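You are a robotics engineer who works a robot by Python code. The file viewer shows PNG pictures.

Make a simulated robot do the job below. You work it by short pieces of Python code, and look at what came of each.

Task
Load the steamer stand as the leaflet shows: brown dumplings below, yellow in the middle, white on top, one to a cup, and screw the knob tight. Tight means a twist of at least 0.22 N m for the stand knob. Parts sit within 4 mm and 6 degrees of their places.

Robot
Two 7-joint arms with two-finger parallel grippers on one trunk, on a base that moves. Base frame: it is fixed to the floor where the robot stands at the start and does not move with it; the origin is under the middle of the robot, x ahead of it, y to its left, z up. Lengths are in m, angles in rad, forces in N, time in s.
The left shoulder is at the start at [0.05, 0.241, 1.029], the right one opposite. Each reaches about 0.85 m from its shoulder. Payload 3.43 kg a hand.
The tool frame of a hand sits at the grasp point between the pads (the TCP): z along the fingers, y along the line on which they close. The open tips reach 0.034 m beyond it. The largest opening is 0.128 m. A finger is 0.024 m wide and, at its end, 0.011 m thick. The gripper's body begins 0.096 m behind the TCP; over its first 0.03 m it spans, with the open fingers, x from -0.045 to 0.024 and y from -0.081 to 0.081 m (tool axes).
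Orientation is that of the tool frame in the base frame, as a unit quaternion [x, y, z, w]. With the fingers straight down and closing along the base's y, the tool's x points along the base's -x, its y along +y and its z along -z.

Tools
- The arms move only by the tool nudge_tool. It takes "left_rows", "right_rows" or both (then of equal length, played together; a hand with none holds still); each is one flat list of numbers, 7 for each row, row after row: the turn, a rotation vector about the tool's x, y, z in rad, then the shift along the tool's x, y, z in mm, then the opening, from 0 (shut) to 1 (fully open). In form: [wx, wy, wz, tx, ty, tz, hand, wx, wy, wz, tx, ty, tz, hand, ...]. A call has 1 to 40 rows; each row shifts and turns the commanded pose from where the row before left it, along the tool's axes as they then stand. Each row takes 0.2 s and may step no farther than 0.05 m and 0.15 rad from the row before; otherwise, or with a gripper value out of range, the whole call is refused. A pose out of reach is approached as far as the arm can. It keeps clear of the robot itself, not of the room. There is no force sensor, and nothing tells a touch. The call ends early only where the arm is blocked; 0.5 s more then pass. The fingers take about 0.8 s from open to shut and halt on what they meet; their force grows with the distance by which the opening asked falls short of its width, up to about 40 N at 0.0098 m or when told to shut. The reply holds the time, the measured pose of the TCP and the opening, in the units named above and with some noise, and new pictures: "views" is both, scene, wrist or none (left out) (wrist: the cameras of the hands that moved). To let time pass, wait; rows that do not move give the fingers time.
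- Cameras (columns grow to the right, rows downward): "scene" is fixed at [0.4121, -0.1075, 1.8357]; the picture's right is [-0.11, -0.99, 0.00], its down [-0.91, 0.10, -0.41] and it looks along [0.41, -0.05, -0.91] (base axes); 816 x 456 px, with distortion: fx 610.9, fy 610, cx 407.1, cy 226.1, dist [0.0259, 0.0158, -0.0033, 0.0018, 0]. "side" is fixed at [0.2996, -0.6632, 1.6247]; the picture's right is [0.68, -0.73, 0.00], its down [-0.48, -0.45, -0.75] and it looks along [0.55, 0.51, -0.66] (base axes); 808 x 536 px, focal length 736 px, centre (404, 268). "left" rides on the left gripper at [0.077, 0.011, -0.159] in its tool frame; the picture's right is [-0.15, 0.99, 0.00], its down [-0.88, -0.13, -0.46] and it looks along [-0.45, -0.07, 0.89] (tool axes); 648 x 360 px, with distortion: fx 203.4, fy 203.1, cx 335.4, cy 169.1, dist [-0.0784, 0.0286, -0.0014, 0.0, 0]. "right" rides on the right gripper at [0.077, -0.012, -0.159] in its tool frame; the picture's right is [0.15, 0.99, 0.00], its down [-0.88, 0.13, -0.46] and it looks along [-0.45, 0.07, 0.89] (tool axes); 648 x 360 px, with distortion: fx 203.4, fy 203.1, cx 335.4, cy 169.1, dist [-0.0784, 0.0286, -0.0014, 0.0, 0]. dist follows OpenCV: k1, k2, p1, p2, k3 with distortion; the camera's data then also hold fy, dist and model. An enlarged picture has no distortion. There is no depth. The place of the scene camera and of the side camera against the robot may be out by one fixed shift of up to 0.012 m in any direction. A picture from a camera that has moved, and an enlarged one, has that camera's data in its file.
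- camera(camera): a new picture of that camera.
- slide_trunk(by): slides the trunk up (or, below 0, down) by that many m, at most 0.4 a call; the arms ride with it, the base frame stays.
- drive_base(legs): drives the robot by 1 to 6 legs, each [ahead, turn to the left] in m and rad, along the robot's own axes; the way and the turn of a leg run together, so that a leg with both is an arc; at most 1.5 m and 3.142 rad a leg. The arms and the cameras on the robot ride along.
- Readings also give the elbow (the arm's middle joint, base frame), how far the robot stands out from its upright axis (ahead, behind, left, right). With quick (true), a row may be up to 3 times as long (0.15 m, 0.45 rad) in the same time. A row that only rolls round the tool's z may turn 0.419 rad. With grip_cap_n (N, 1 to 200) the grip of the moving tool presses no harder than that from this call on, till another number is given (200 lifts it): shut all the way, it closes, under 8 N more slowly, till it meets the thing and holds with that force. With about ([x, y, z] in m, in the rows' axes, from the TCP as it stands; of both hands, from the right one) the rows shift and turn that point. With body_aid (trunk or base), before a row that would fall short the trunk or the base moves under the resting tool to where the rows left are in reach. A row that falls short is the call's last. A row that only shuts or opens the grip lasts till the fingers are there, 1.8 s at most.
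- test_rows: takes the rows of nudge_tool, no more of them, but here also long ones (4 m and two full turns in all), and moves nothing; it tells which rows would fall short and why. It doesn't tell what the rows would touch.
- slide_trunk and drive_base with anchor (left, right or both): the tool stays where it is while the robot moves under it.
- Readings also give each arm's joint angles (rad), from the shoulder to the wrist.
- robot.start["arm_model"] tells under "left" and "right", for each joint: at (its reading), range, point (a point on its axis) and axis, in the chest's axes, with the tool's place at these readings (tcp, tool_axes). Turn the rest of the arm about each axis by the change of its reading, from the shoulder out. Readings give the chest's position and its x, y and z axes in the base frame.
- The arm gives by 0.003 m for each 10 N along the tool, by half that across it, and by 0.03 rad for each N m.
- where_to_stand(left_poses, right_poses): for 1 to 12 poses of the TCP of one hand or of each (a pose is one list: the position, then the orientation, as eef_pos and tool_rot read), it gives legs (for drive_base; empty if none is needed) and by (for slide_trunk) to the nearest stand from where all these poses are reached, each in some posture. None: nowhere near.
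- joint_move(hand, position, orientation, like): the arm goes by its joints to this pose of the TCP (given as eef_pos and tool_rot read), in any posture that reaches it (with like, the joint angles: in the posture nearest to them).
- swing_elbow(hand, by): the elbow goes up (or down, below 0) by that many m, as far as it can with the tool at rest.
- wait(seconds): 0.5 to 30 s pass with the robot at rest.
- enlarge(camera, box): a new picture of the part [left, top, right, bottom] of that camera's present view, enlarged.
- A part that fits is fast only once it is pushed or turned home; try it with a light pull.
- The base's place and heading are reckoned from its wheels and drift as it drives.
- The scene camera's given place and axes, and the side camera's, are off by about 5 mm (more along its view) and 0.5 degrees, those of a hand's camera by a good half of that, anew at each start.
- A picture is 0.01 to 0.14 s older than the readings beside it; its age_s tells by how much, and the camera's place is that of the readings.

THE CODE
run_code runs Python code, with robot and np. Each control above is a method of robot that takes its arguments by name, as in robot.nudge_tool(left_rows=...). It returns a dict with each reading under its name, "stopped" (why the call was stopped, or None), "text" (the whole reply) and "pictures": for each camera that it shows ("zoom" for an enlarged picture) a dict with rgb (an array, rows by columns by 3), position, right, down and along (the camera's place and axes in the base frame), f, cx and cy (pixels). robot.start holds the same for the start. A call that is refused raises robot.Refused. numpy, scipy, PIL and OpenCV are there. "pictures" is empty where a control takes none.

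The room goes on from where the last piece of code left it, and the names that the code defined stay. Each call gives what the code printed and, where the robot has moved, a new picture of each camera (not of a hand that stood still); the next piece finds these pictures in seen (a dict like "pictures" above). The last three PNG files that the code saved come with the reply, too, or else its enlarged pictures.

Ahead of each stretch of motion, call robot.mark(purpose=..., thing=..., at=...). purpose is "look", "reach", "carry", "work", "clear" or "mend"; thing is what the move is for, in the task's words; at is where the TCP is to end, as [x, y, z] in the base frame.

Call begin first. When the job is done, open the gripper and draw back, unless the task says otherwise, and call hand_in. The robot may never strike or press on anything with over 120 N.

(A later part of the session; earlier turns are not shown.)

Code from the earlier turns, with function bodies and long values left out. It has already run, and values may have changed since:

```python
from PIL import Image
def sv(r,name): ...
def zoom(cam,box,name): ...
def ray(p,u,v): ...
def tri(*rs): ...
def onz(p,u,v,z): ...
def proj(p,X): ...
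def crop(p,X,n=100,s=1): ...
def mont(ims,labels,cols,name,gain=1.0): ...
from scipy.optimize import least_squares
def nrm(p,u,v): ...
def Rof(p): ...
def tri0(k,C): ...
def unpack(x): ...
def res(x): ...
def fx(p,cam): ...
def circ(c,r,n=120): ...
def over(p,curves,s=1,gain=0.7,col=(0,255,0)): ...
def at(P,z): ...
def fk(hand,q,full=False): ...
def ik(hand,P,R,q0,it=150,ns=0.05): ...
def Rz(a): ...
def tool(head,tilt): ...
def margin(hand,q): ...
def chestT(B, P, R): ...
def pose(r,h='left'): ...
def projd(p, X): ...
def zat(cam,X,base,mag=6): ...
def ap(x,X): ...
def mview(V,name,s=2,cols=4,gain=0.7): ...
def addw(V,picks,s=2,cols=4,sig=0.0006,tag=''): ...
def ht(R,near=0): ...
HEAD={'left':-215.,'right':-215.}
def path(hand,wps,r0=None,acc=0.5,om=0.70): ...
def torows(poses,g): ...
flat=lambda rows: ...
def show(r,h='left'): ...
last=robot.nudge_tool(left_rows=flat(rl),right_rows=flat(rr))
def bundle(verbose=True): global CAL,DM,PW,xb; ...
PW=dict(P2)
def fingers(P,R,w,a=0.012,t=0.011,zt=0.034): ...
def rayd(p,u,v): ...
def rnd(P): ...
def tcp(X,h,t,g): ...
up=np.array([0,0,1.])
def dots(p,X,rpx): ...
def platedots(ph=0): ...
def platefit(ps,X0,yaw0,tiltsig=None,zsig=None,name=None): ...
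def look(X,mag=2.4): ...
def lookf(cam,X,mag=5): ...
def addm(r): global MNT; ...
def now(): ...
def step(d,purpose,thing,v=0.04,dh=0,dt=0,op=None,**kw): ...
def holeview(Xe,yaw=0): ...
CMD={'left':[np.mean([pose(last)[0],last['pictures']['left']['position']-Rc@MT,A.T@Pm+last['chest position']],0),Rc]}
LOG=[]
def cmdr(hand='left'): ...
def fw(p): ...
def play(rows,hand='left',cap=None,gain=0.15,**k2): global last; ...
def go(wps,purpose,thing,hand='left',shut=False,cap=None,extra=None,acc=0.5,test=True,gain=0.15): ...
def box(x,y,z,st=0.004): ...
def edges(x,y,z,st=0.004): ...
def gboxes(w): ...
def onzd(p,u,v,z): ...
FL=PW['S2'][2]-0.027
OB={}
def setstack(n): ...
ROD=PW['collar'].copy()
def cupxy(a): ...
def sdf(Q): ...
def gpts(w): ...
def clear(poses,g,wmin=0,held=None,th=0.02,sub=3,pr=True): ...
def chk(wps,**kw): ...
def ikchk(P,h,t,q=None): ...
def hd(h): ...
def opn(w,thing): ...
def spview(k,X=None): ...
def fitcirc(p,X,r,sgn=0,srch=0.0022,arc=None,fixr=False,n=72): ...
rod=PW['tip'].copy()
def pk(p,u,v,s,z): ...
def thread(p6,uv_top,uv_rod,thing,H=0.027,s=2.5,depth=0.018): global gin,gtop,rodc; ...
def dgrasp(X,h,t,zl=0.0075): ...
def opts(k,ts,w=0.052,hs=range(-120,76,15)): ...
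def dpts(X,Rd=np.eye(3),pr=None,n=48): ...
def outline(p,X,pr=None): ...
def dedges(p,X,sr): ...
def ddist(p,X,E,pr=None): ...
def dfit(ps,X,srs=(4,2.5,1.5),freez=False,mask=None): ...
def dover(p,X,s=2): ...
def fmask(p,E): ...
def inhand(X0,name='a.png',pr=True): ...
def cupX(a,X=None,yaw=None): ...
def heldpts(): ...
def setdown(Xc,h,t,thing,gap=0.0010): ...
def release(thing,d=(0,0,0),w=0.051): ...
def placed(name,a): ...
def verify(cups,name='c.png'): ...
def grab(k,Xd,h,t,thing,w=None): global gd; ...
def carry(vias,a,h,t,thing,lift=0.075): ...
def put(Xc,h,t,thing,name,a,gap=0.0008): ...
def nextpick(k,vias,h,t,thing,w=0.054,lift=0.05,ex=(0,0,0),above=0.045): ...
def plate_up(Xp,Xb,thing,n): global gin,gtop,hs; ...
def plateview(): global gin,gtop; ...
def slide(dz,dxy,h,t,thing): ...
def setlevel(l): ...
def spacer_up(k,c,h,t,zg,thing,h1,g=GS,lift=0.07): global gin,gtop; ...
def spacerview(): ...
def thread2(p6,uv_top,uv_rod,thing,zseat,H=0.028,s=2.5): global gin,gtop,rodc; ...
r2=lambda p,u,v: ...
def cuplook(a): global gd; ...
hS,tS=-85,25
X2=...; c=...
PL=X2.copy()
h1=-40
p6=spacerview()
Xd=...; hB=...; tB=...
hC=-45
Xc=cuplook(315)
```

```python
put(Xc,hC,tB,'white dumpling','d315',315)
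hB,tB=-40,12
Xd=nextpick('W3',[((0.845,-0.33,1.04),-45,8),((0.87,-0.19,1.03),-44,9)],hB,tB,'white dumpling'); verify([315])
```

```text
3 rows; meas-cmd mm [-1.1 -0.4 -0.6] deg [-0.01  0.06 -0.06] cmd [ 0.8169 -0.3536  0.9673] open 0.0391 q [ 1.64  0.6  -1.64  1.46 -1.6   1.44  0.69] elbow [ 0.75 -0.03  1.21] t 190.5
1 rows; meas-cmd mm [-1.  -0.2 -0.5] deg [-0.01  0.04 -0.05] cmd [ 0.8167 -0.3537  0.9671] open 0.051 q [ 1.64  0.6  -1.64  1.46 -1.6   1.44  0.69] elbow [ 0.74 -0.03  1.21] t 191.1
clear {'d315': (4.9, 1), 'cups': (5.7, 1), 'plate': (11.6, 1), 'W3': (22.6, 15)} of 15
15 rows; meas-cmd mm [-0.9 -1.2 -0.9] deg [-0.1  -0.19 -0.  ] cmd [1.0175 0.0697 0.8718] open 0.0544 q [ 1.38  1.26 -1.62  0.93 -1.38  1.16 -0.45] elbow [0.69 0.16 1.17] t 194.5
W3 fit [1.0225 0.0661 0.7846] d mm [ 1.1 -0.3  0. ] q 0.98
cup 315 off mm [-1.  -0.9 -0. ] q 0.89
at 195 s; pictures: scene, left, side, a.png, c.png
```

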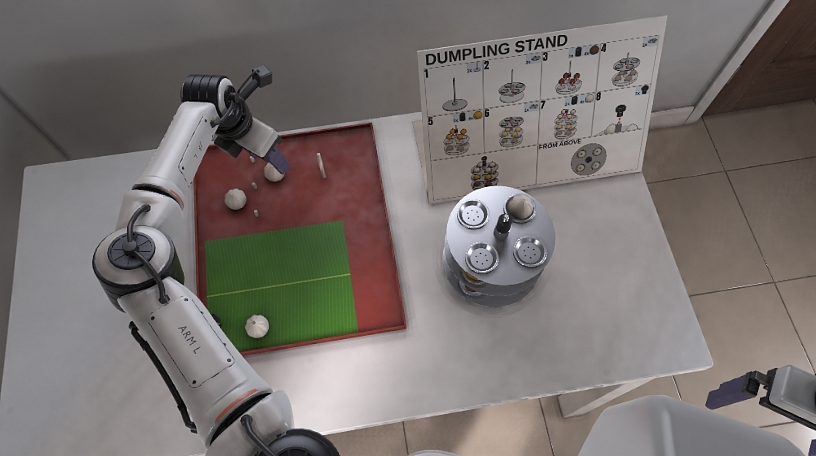

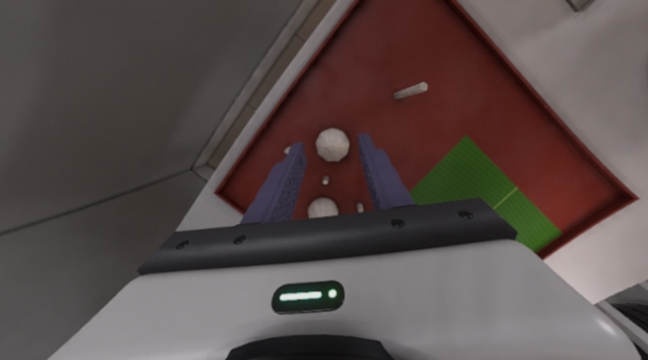

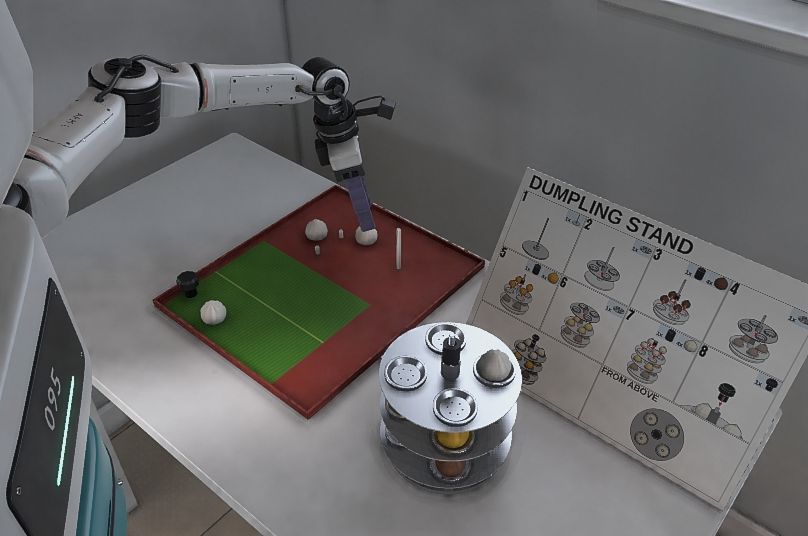

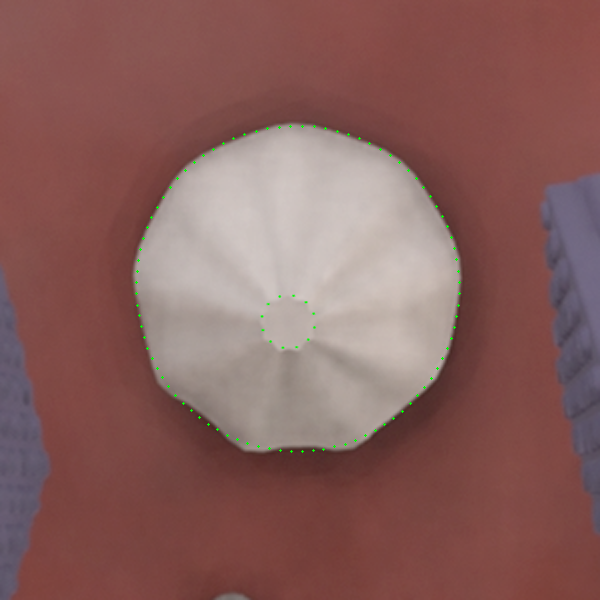

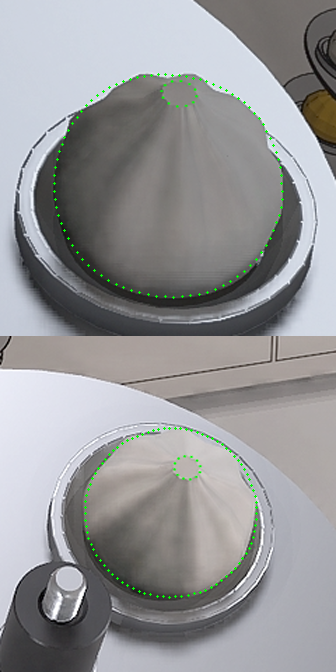

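```python
grab('W3',Xd,hB,tB,'white dumpling')
hC=-45; carry([((0.79,-0.18,1.035),-44)],135,hC,tB,'white dumpling',lift=0.11)
Xc=cuplook(135)
```

```text
5 rows; meas-cmd mm [0.1 1.3 0.1] deg [-0.11 -0.17  0.14] cmd [1.0186 0.0694 0.8268] open 0.0392 q [ 1.3   1.2  -1.68  0.83 -1.28  1.05 -0.52] elbow [0.7  0.15 1.16] t 198.2
in hand [-0.0038 -0.0001  0.0424] d mm [ 0.1  0.3 -0. ] q 0.97
clear {'floor': (3.9, 1), 'cups': (8.3, 16), 'plate': (14.3, 16), 'peg0': (20.4, 1), 'shub': (22.9, 16), 'sp': (23.9, 15), 'peg1': (24.4, 1)} of 16
16 rows; meas-cmd mm [0.1 0.8 0.7] deg [ 0.14  0.02 -0.03] cmd [ 0.7362 -0.2734  0.9806] open 0.0392 q [ 1.68  0.91 -1.62  2.04 -1.67  1.45  0.97] elbow [0.74 0.06 1.21] t 201.8
in hand [-0.0038 -0.      0.0424] d mm [-0.1 -0.  -0. ] q 0.94
rim pts 77 cup vs fixed [ 1.8 -2.   0. ] dumpling-cup mm [-1.8  2.4 14.4]
at 202 s; pictures: scene, left, side, c.png, a.png
```

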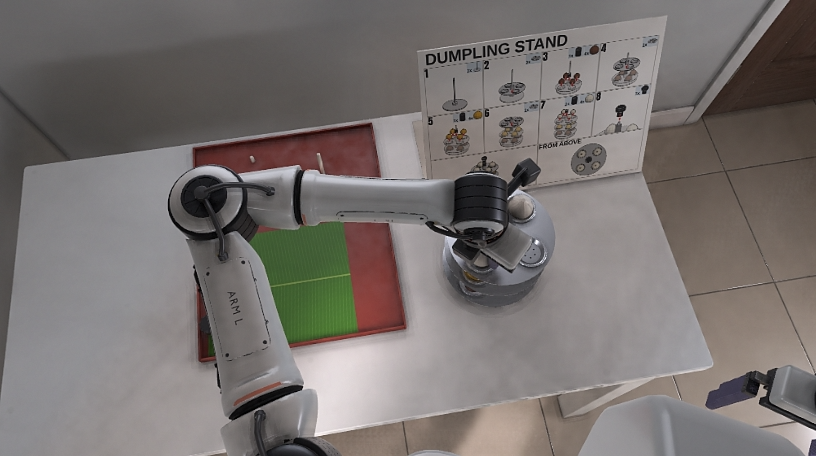

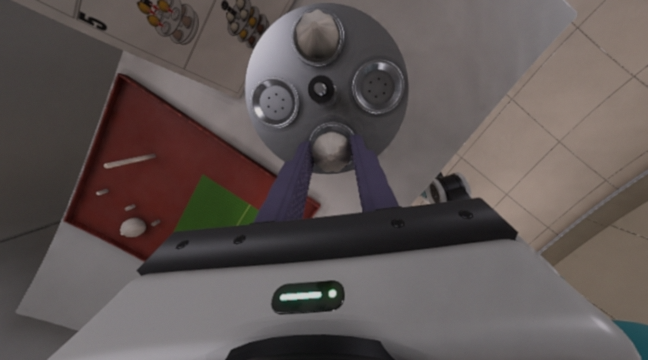

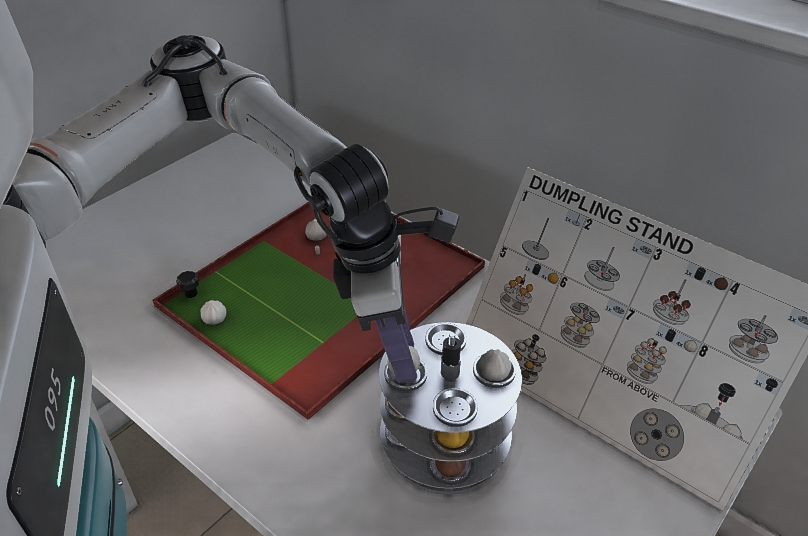

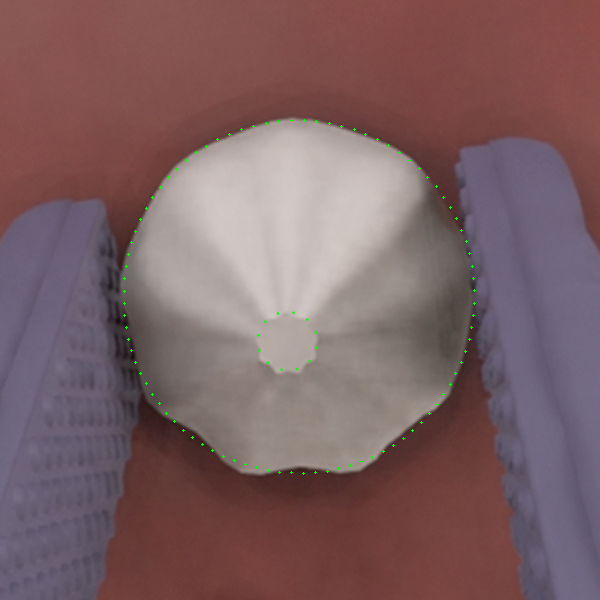

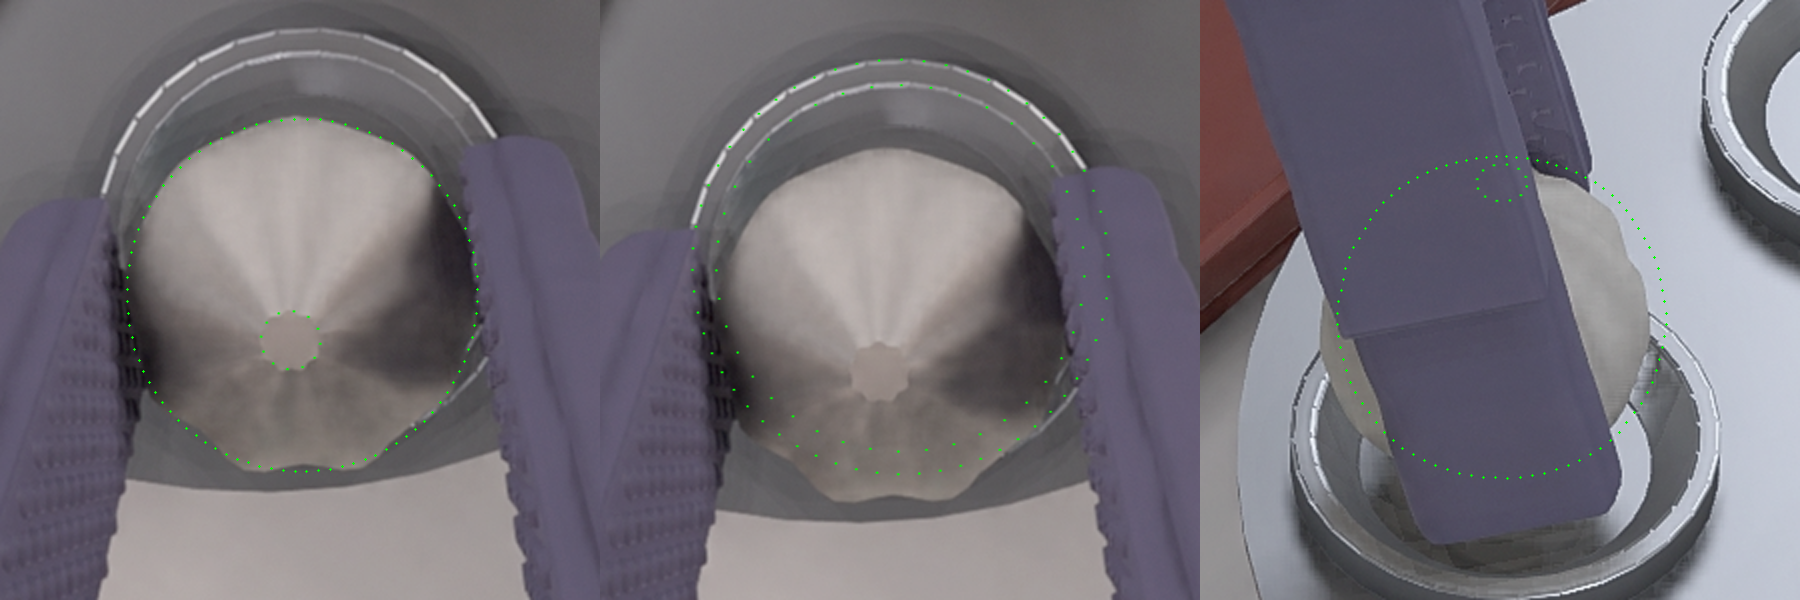

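```python
put(Xc,hC,tB,'white dumpling','d135',135)
hB,tB=-12,8
Xd=nextpick('W2',[((0.755,-0.19,1.035),-38,11)],hB,tB,'white dumpling',w=0.051); verify([315,135])
```

```text
3 rows; meas-cmd mm [ 0.5  0.1 -0.9] deg [ 0.14  0.   -0.18] cmd [ 0.7375 -0.2748  0.9679] open 0.0392 q [ 1.66  0.9  -1.64  2.04 -1.7   1.43  0.97] elbow [0.74 0.06 1.2 ] t 202.6
1 rows; meas-cmd mm [ 0.7  0.3 -0.7] deg [ 0.11  0.   -0.14] cmd [ 0.7377 -0.2747  0.9677] open 0.0507 q [ 1.66  0.9  -1.64  2.04 -1.7   1.43  0.97] elbow [0.74 0.06 1.21] t 203.4
clear {'d135': (4.9, 1), 'cups': (5.7, 1), 'plate': (11.7, 1), 'W2': (21.4, 15)} of 15
15 rows; meas-cmd mm [-1.2 -0.3  1.7] deg [-0.3   0.07 -0.11] cmd [0.9681 0.1437 0.8714] open 0.0507 q [ 1.48  1.47 -1.76  1.15 -1.47  1.17  0.07] elbow [0.65 0.21 1.18] t 206.8
W2 fit [0.971  0.1435 0.7846] d mm [ 0.2  0.4 -0. ] q 0.97
cup 315 off mm [-1.  -0.5 -0. ] q 0.84
cup 135 off mm [ 0.2 -0.2 -0. ] q 0.94
at 207 s; pictures: scene, left, side, a.png, c.png
```

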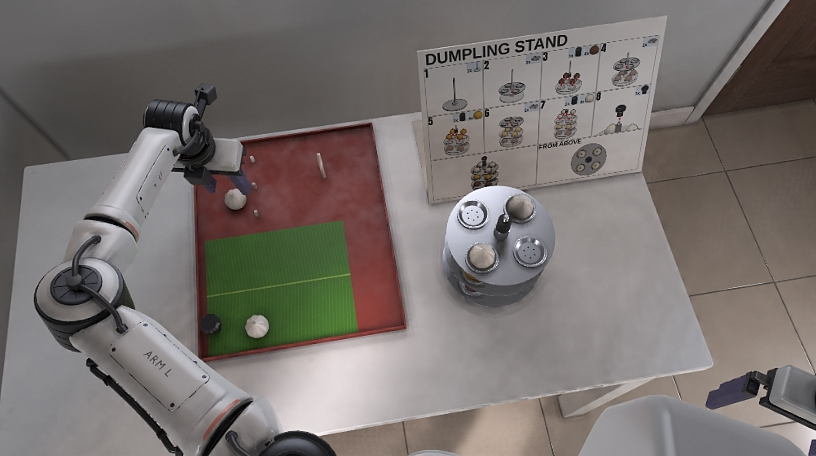

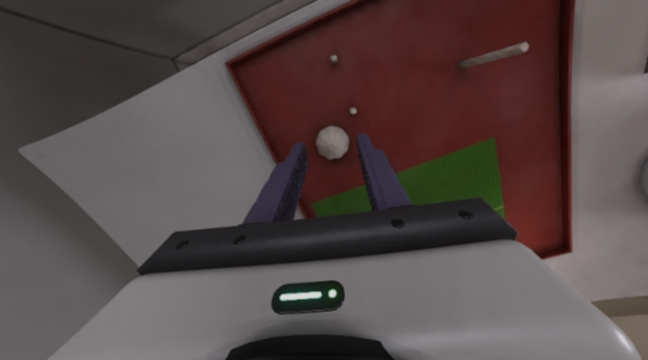

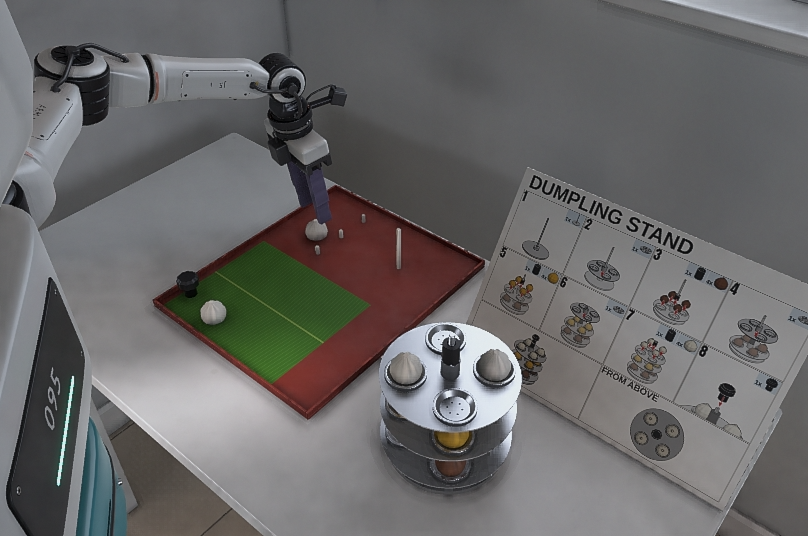

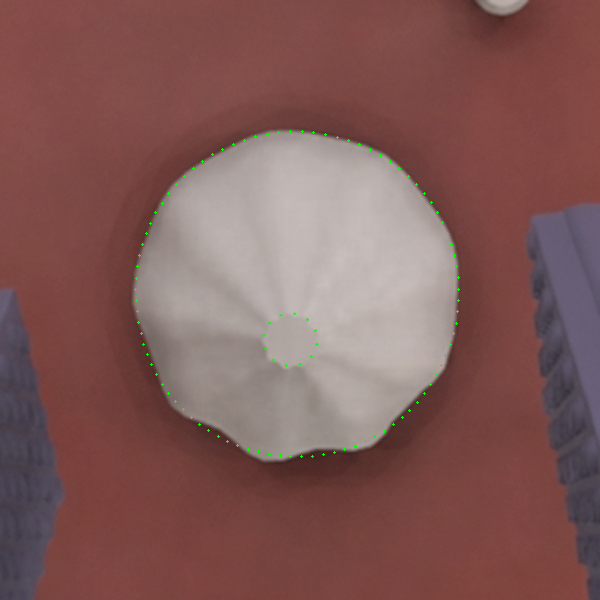

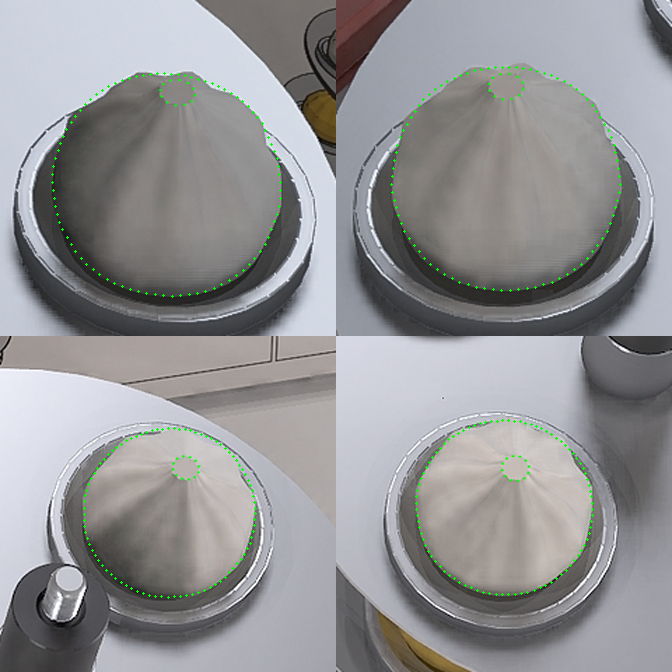

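```python
grab('W2',Xd,hB,tB,'white dumpling')
hC=42; carry([((0.845,-0.17,1.025),32)],45,hC,tB,'white dumpling',lift=0.11)
Xc=cuplook(45)
```

```text
5 rows; meas-cmd mm [ 0.4  1.2 -0.4] deg [-0.2  -0.05 -0.1 ] cmd [0.9683 0.1441 0.8264] open 0.0381 q [ 1.36  1.42 -1.8   1.07 -1.39  1.04  0.03] elbow [0.66 0.2  1.17] t 210.2
in hand [-0.0038 -0.0002  0.0416] d mm [-0.5  0.5  0. ] q 0.92
clear {'floor': (3.9, 1), 'cups': (8.3, 16), 'plate': (14.3, 16), 'peg1': (15.2, 1), 'peg2': (15.7, 1), 'shub': (23.7, 16), 'sp': (24.7, 15), 'd315': (29.6, 16)} of 16
16 rows; meas-cmd mm [ 1.7  0.1 -2.9] deg [0.1  0.29 0.45] cmd [ 0.8163 -0.2786  0.98  ] open 0.0384 q [ 1.67  0.7  -1.65  1.55 -1.61  1.64  2.2 ] elbow [ 0.74 -0.01  1.21] t 213.8
in hand [-0.0039  0.      0.0416] d mm [ 0.1 -0.2  0. ] q 0.90
rim pts 80 cup vs fixed [0.2 0.6 0. ] dumpling-cup mm [ 0.6 -0.8 12.5]
at 214 s; pictures: scene, left, side, c.png, a.png
```

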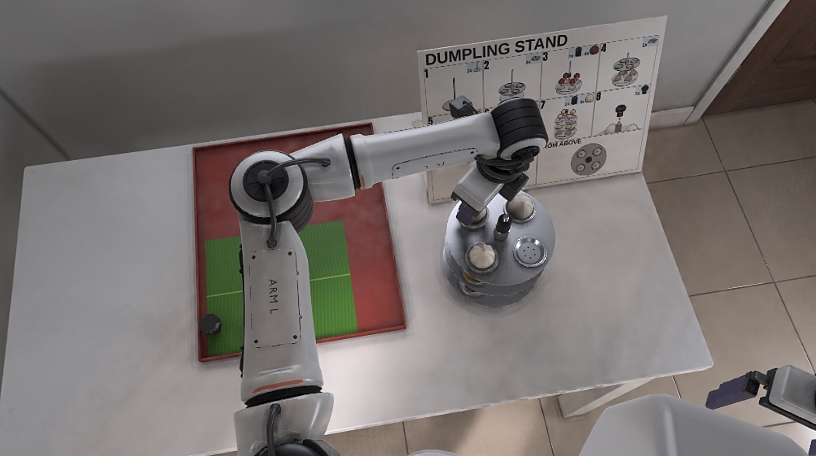

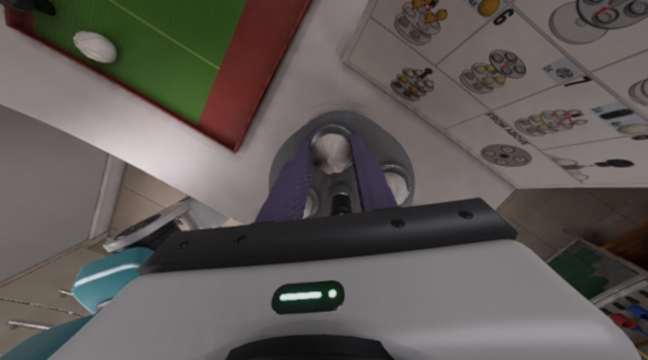

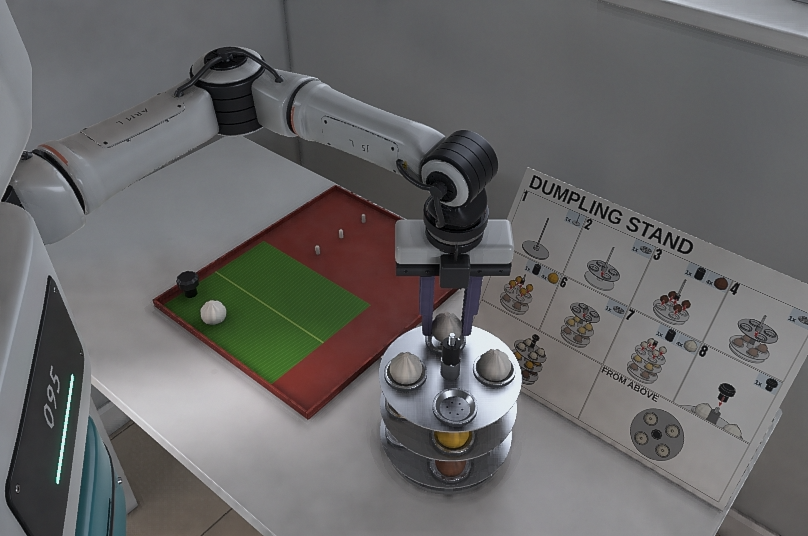

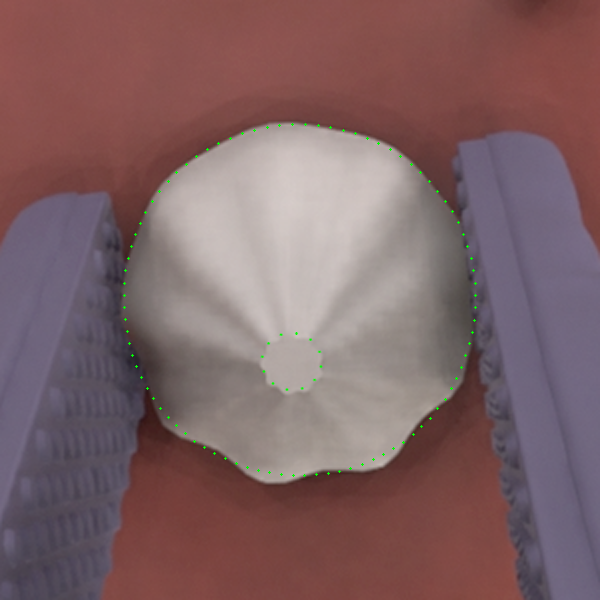

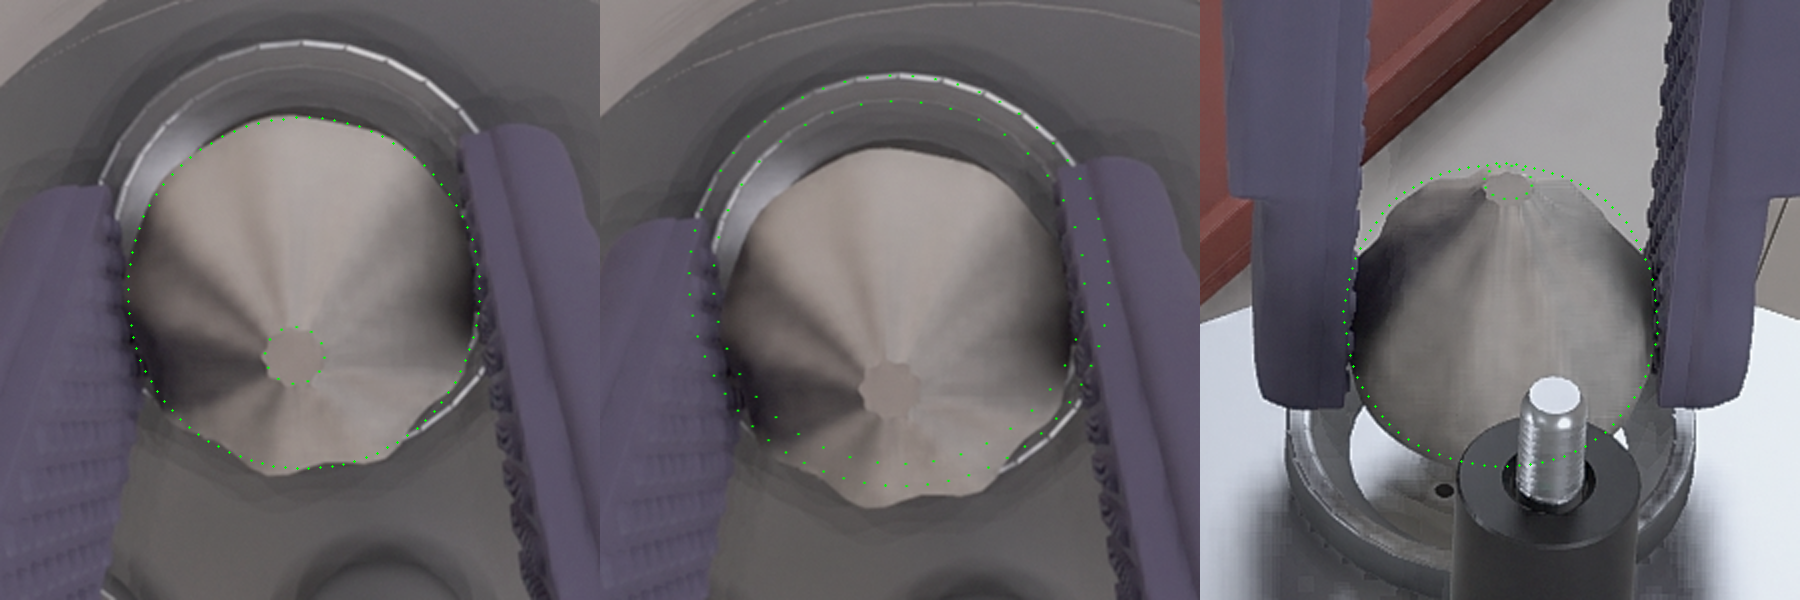

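```python
put(Xc,hC,tB,'white dumpling','d45',45)
hB,tB=15,6
Xd=nextpick('W4',[((0.805,-0.19,1.03),37,8)],hB,tB,'white dumpling',w=0.051); verify([315,135,45])
```

```text
3 rows; meas-cmd mm [0.1 0.8 0.1] deg [ 0.04 -0.09 -0.08] cmd [ 0.8163 -0.278   0.9673] open 0.0384 q [ 1.65  0.7  -1.66  1.56 -1.62  1.62  2.2 ] elbow [ 0.74 -0.    1.21] t 214.8
1 rows; meas-cmd mm [0.  0.7 0.1] deg [ 0.03 -0.07 -0.07] cmd [ 0.8164 -0.2778  0.9674] open 0.0512 q [ 1.65  0.7  -1.66  1.56 -1.62  1.62  2.2 ] elbow [ 0.74 -0.01  1.21] t 215.5
clear {'d45': (4.5, 1), 'cups': (6.2, 1), 'plate': (12.1, 1), 'K': (21.0, 13), 'W4': (21.2, 13), 'd315': (25.3, 1), 'd135': (28.3, 1)} of 13
13 rows; meas-cmd mm [2.8 1.3 0.1] deg [-0.17 -0.27 -0.16] cmd [0.7144 0.1105 0.8711] open 0.0512 q [ 1.58  2.12 -1.89  2.26 -1.87  1.28  1.07] elbow [0.47 0.3  1.18] t 218.5
W4 fit [0.7149 0.1104 0.7846] d mm [-1.  -0.5  0. ] q 0.91
cup 315 off mm [-0.9 -0.4 -0. ] q 0.85
cup 135 off mm [ 0.4 -0.1 -0. ] q 0.93
cup 45 off mm [0.3 1.  0. ] q 0.84
at 219 s; pictures: scene, left, side, a.png, c.png
```

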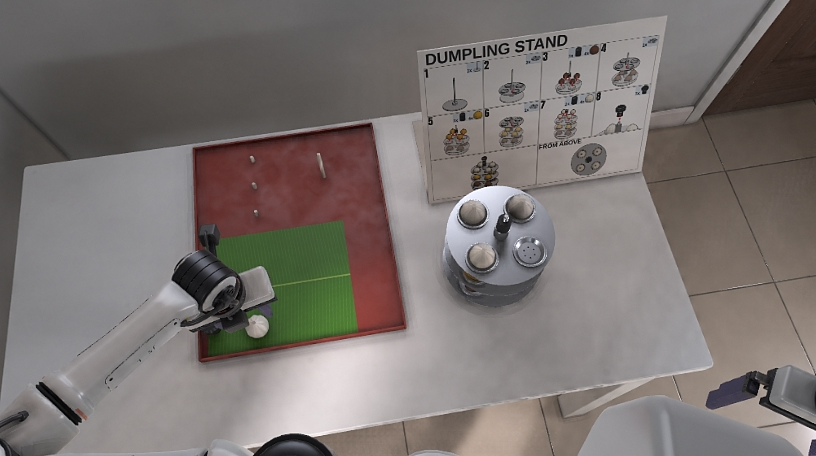

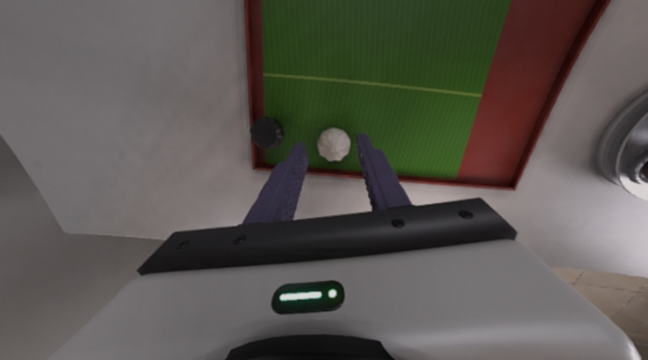

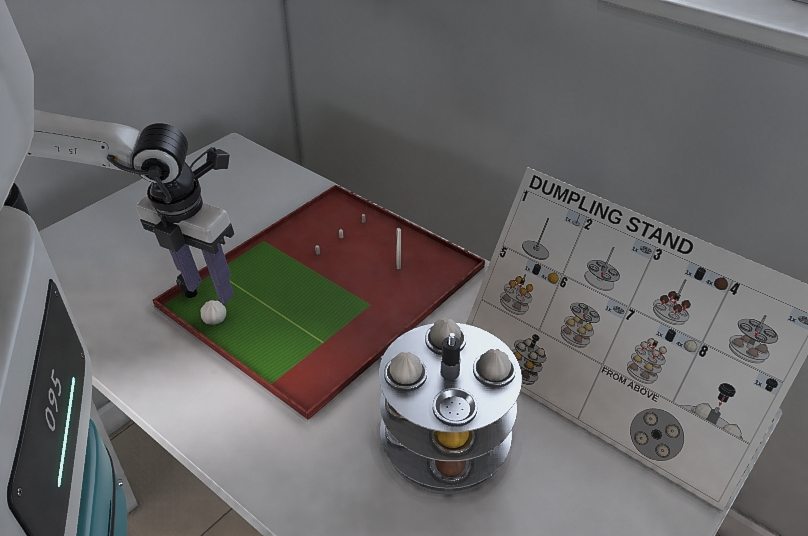

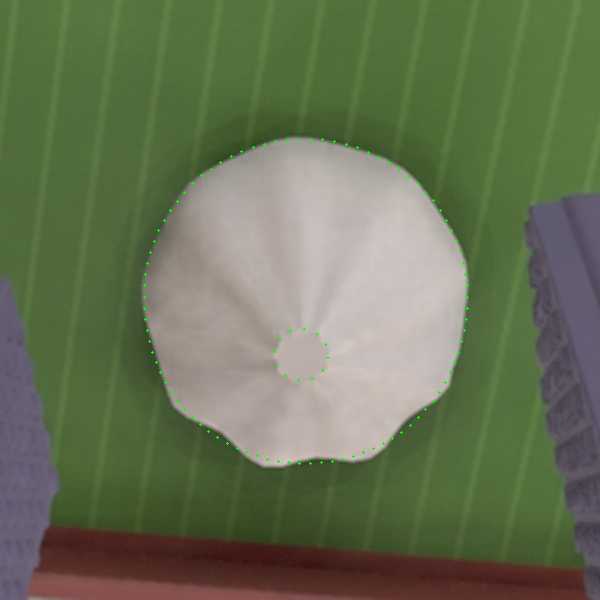

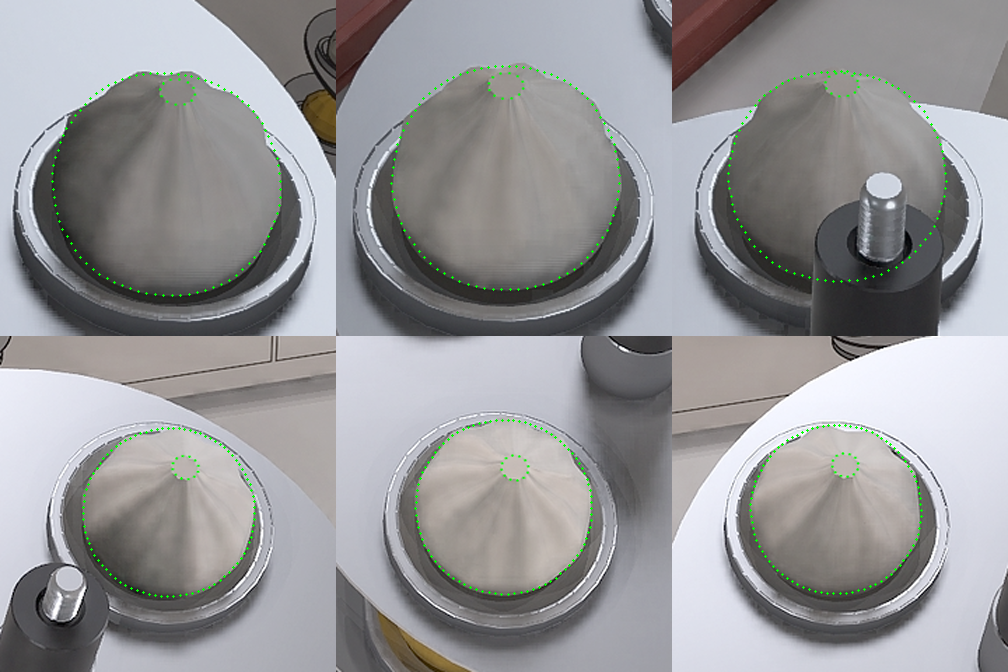

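```python
pk1=crop(look(PW['K']-0.015*up,5),PW['K']-0.015*up,150); Image.fromarray(over(pk1,[circ(PW['K'],0.0145,30)],2.5,0.5)).save('b.png')
grab('W4',Xd,hB,tB,'white dumpling')
hC=45; carry([((0.735,-0.17,1.04),32),((0.718,-0.335,1.04),43)],225,hC,tB,'white dumpling',lift=0.1)
Xc=cuplook(225)
```

```text
5 rows; meas-cmd mm [0.5 1.1 0.2] deg [ 0.03 -0.01 -0.15] cmd [0.7134 0.11   0.8261] open 0.0382 q [ 1.57  2.06 -2.05  2.22 -1.98  1.14  1.13] elbow [0.49 0.3  1.18] t 222.7
in hand [-0.0022 -0.0001  0.0416] d mm [0.6 0.5 0. ] q 0.94
clear {'floor': (4.1, 1), 'cups': (8.3, 17), 'plate': (14.3, 17), 'K': (15.4, 1), 'wall': (17.4, 1), 'shub': (23.1, 17), 'sp': (24.1, 16), 'rod': (26.2, 13), 'd315': (27.7, 17), 'd135': (27.9, 17)} of 17
17 rows; meas-cmd mm [-1.3 -1.  -1.3] deg [0.15 0.22 0.13] cmd [ 0.7383 -0.3563  0.9799] open 0.0382 q [ 1.66  0.46 -1.62  1.54 -1.55  1.65  2.47] elbow [ 0.73 -0.07  1.22] t 226.5
in hand [-0.0022 -0.0002  0.0416] d mm [-0.   0.1  0. ] q 0.94
rim pts 88 cup vs fixed [1.8 1.4 0. ] dumpling-cup mm [-2.5 -1.7 13.4]
at 226 s; pictures: scene, left, side, b.png, c.png, a.png
```

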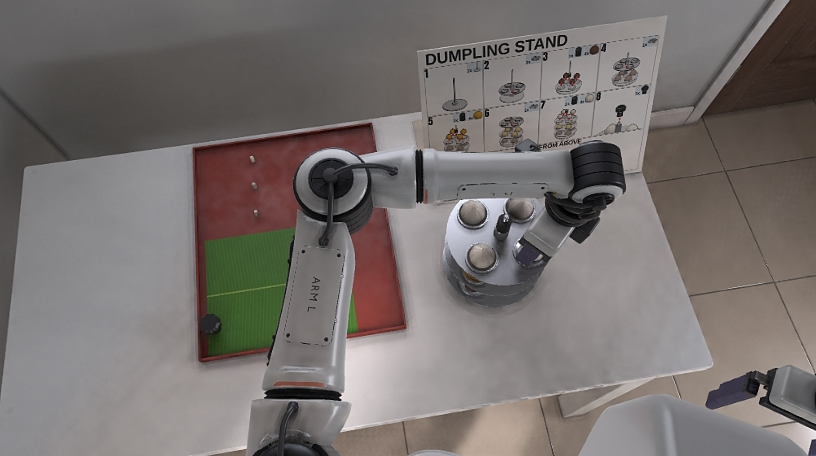

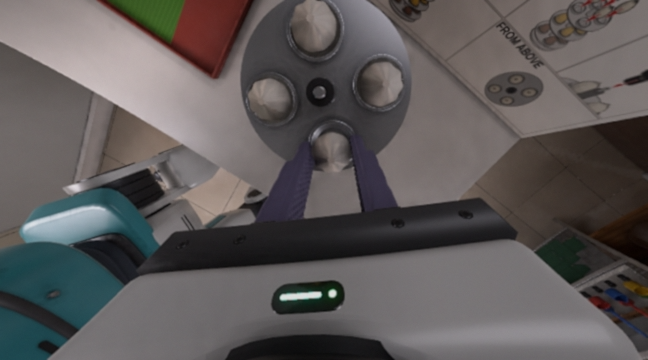

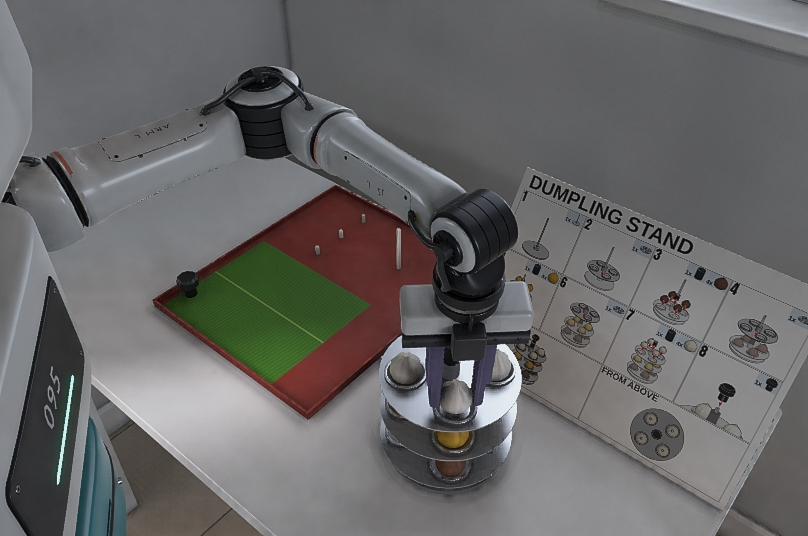

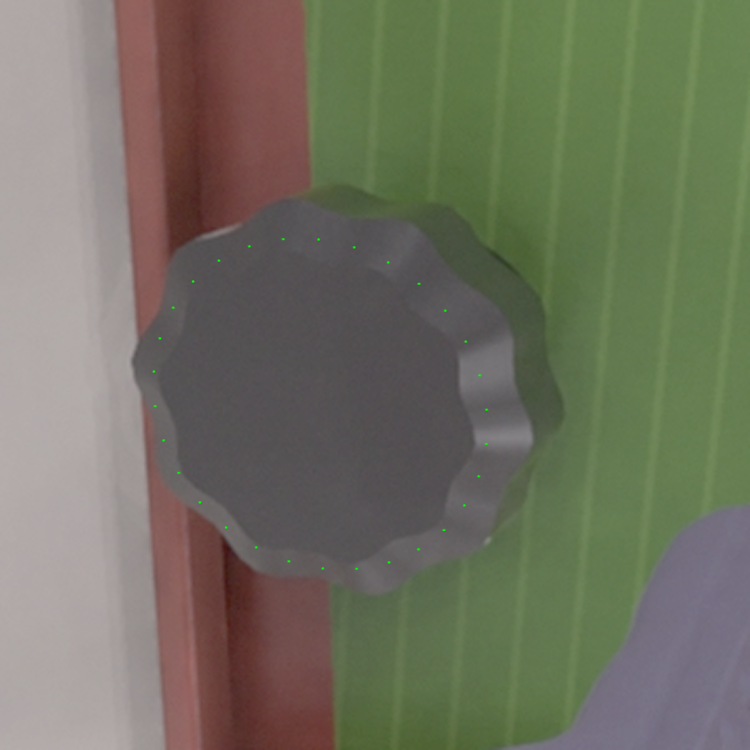

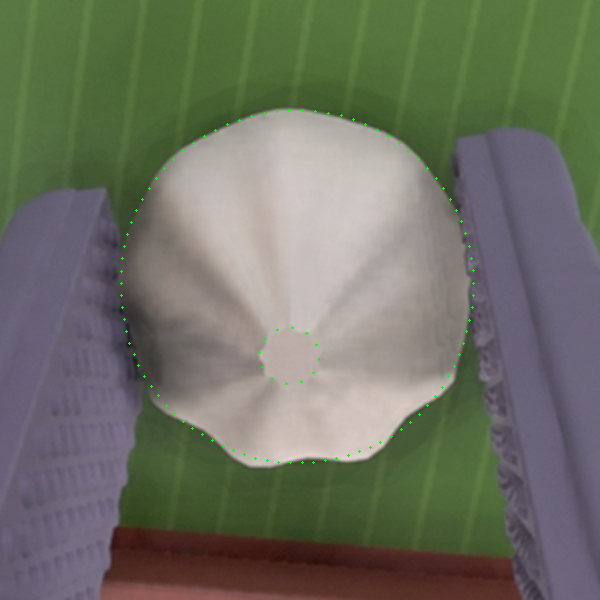

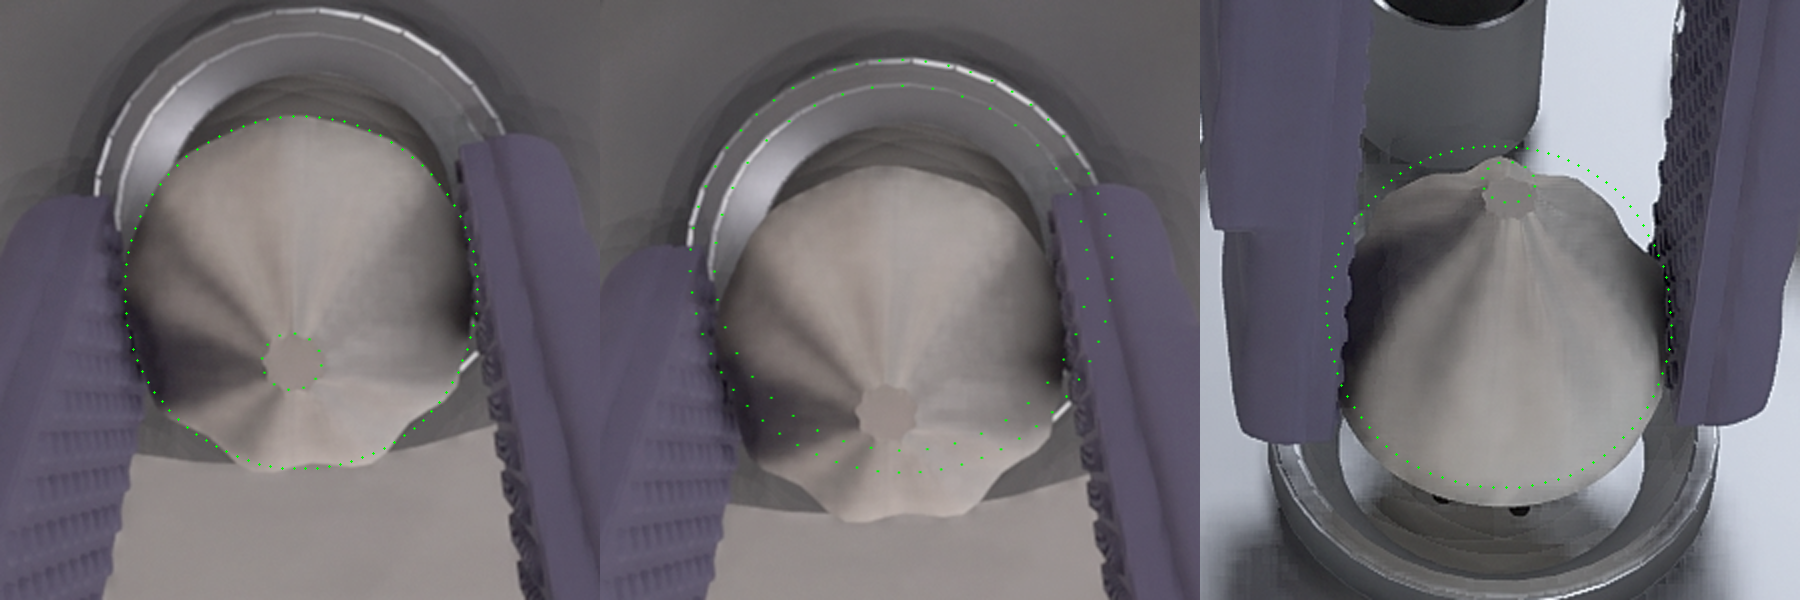

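```python
put(Xc,hC,tB,'white dumpling','d225',225)
L=np.array([pk(pk1,u,v,2.5,FL+0.038) for u,v in [(532,435),(508,322),(410,222),(285,200),(178,248),(133,362),(487,543),(375,593)]])
s=least_squares(lambda x:np.linalg.norm(L[:,:2]-x[:2],axis=1)-x[2],np.r_[PW['K'][:2],0.0175]); print(s.x,s.fun*1000,(s.x[:2]-PW['K'][:2])*1000)
an=np.degrees(np.arctan2(L[:,1]-s.x[1],L[:,0]-s.x[0])); print(an.round(1),(an%36).round(1))
q=np.array(last['left_joint angles'])
for h in range(90,-271,-30):
    r_=ikchk(at(rod,1.045),h,0,q); print(h,r_); q=r_[0]
print(ikchk(at(PW['K'],0.84),75,0))
```

```text
3 rows; meas-cmd mm [ 0.8  0.2 -0.2] deg [0.15 0.22 0.13] cmd [ 0.7396 -0.3554  0.9672] open 0.0382 q [ 1.64  0.48 -1.63  1.54 -1.57  1.63  2.47] elbow [ 0.74 -0.07  1.21] t 227.5
1 rows; meas-cmd mm [ 0.4  0.2 -0.3] deg [ 0.1  -0.08  0.09] cmd [ 0.7397 -0.3554  0.9672] open 0.051 q [ 1.64  0.48 -1.63  1.55 -1.58  1.63  2.47] elbow [ 0.74 -0.07  1.21] t 228.2
[0.7248 0.1847 0.0177] [-0.0573 -0.0124  0.0827 -0.1766  0.1536 -0.0334  0.1214 -0.078 ] [-0.1196 -0.0159]
[ -93.2  -60.1  -22.4   13.1   48.2   85.2 -129.6 -168.2] [14.8 11.9 13.6 13.1 12.2 13.2 14.4 11.8]
90 (array([ 2.06,  0.58, -2.01,  1.52, -1.16,  1.45,  2.99]), np.float64(0.0038), np.float64(0.01))
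60 (array([ 1.98,  0.61, -1.9 ,  1.52, -1.23,  1.51,  2.51]), np.float64(0.0), np.float64(0.49))
30 (array([ 1.93,  0.62, -1.82,  1.52, -1.28,  1.56,  2.  ]), np.float64(0.0), np.float64(0.45))
0 (array([ 1.91,  0.63, -1.78,  1.52, -1.3 ,  1.58,  1.48]), np.float64(0.0), np.float64(0.43))
-30 (array([ 1.9 ,  0.63, -1.77,  1.52, -1.31,  1.58,  0.96]), np.float64(0.0), np.float64(0.42))
-60 (array([ 1.9 ,  0.63, -1.77,  1.52, -1.31,  1.58,  0.44]), np.float64(0.0), np.float64(0.42))
-90 (array([ 1.9 ,  0.63, -1.76,  1.52, -1.31,  1.58, -0.09]), np.float64(0.0), np.float64(0.42))
-120 (array([ 1.89,  0.63, -1.76,  1.52, -1.31,  1.59, -0.61]), np.float64(0.0), np.float64(0.42))
-150 (array([ 1.89,  0.63, -1.76,  1.52, -1.31,  1.59, -1.13]), np.float64(0.0), np.float64(0.42))
-180 (array([ 1.89,  0.63, -1.76,  1.52, -1.32,  1.59, -1.65]), np.float64(0.0), np.float64(0.42))
-210 (array([ 1.88,  0.63, -1.74,  1.52, -1.33,  1.6 , -2.18]), np.float64(0.0), np.float64(0.41))
-240 (array([ 1.85,  0.64, -1.69,  1.52, -1.35,  1.62, -2.69]), np.float64(0.0), np.float64(0.31))
-270 (array([ 1.65,  0.63, -1.4 ,  1.52, -1.52,  1.79, -2.99]), np.float64(0.0507), np.float64(0.01))
(array([ 1.17,  2.07, -1.76,  1.98, -1.61,  1.  ,  1.82]), np.float64(0.0), np.float64(0.49))
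at 228 s; pictures: scene, left, side
```

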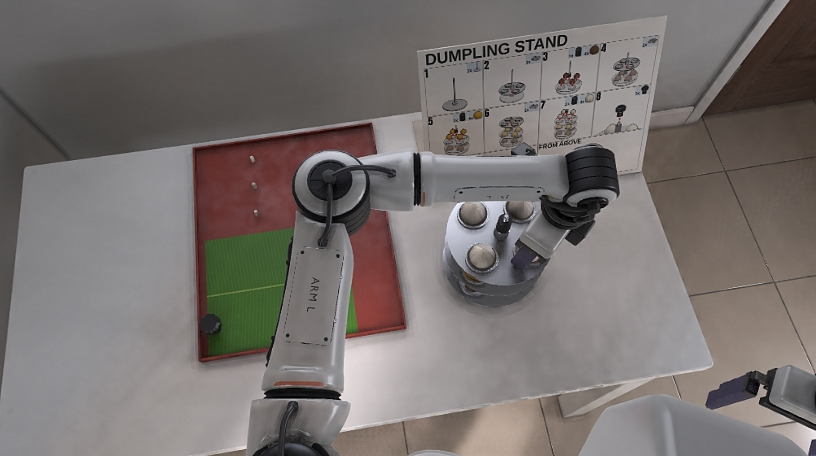

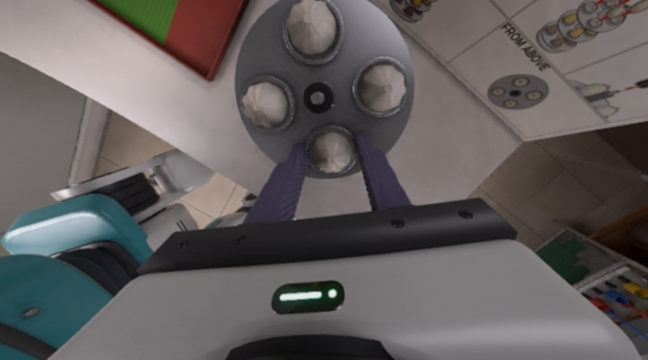

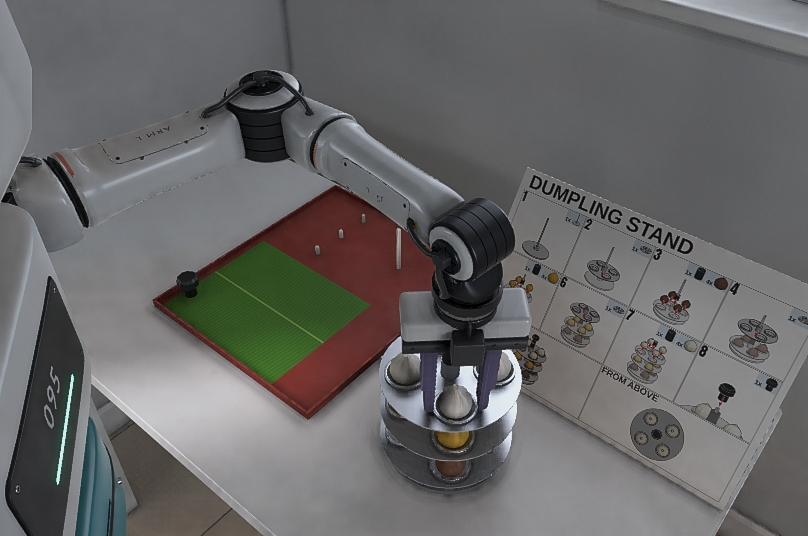

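```python
P=CMD['left'][0]; hK=49
Pg=at(PW['K'],FL+0.021+0.034)
wps=[(P+[-0.002,-0.002,0.05],45,6,0.13,0.015,None),(np.array([0.712,-0.33,1.04]),45,5,0.2,0.03,None),(np.array([0.725,-0.19,1.035]),46,3,0.24,0.06,None),(Pg+0.075*up,hK,0,0.24,0.03,None),(Pg+0.035*up,hK,0,0.2,0,None)]
o=chk(wps,th=0.03); bad={k:v for k,v in o.items() if v[1]>3 and v[0]<6}
if bad: raise Exception(bad)
go(wps,'reach','stand knob',gain=0.5)
verify([315,135,45,225])
def kpts(X,yaw,n=200):
    """knob outline rings; X bottom centre"""
    a=np.linspace(0,2*np.pi,n,endpoint=False); m=1-KD*(1-np.cos(10*(a-np.radians(yaw))))/2
    ring=lambda r,z:X+np.c_[r*m*np.cos(a),r*m*np.sin(a),z+0*a]
    return [ring(0.0142,KH),ring(0.0177,KH-0.0033),ring(0.0177,KH-0.016),circ(X,0.0105,40)]
KD=0.09; KH=PW['K'][2]-FL
Xk=at(PW['K'],FL); pw=crop(look(Xk+0.03*up,5.5),Xk+0.03*up,150); ps=crop(lookf('side',Xk+0.02*up,6),Xk+0.02*up,110)
Image.fromarray(np.hstack([over(pw,kpts(Xk,13,100),2.2,0.5),over(ps,kpts(Xk,13,100),3,0.5)])).save('a.png')
```

```text
clear {'d225': (4.5, 1), 'cups': (5.8, 1), 'plate': (11.8, 1), 'K': (15.9, 17), 'd315': (23.3, 1), 'd135': (23.9, 1), 'rod': (27.8, 4)} of 17
17 rows; meas-cmd mm [-1.3  0.4 -0.5] deg [-0.16 -0.2   0.03] cmd [0.7249 0.1847 0.8746] open 0.051 q [ 1.62  2.18 -1.86  2.02 -1.71  1.36  1.32] elbow [0.45 0.3  1.18] t 232.0
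cup 315 off mm [-1.  -0.5 -0. ] q 0.83
cup 135 off mm [ 0.3 -0.1 -0. ] q 0.94
cup 45 off mm [0.3 0.9 0. ] q 0.84
cup 225 off mm [ 0.5  0.3 -0. ] q 0.86
at 232 s; pictures: scene, left, side, c.png, a.png
```

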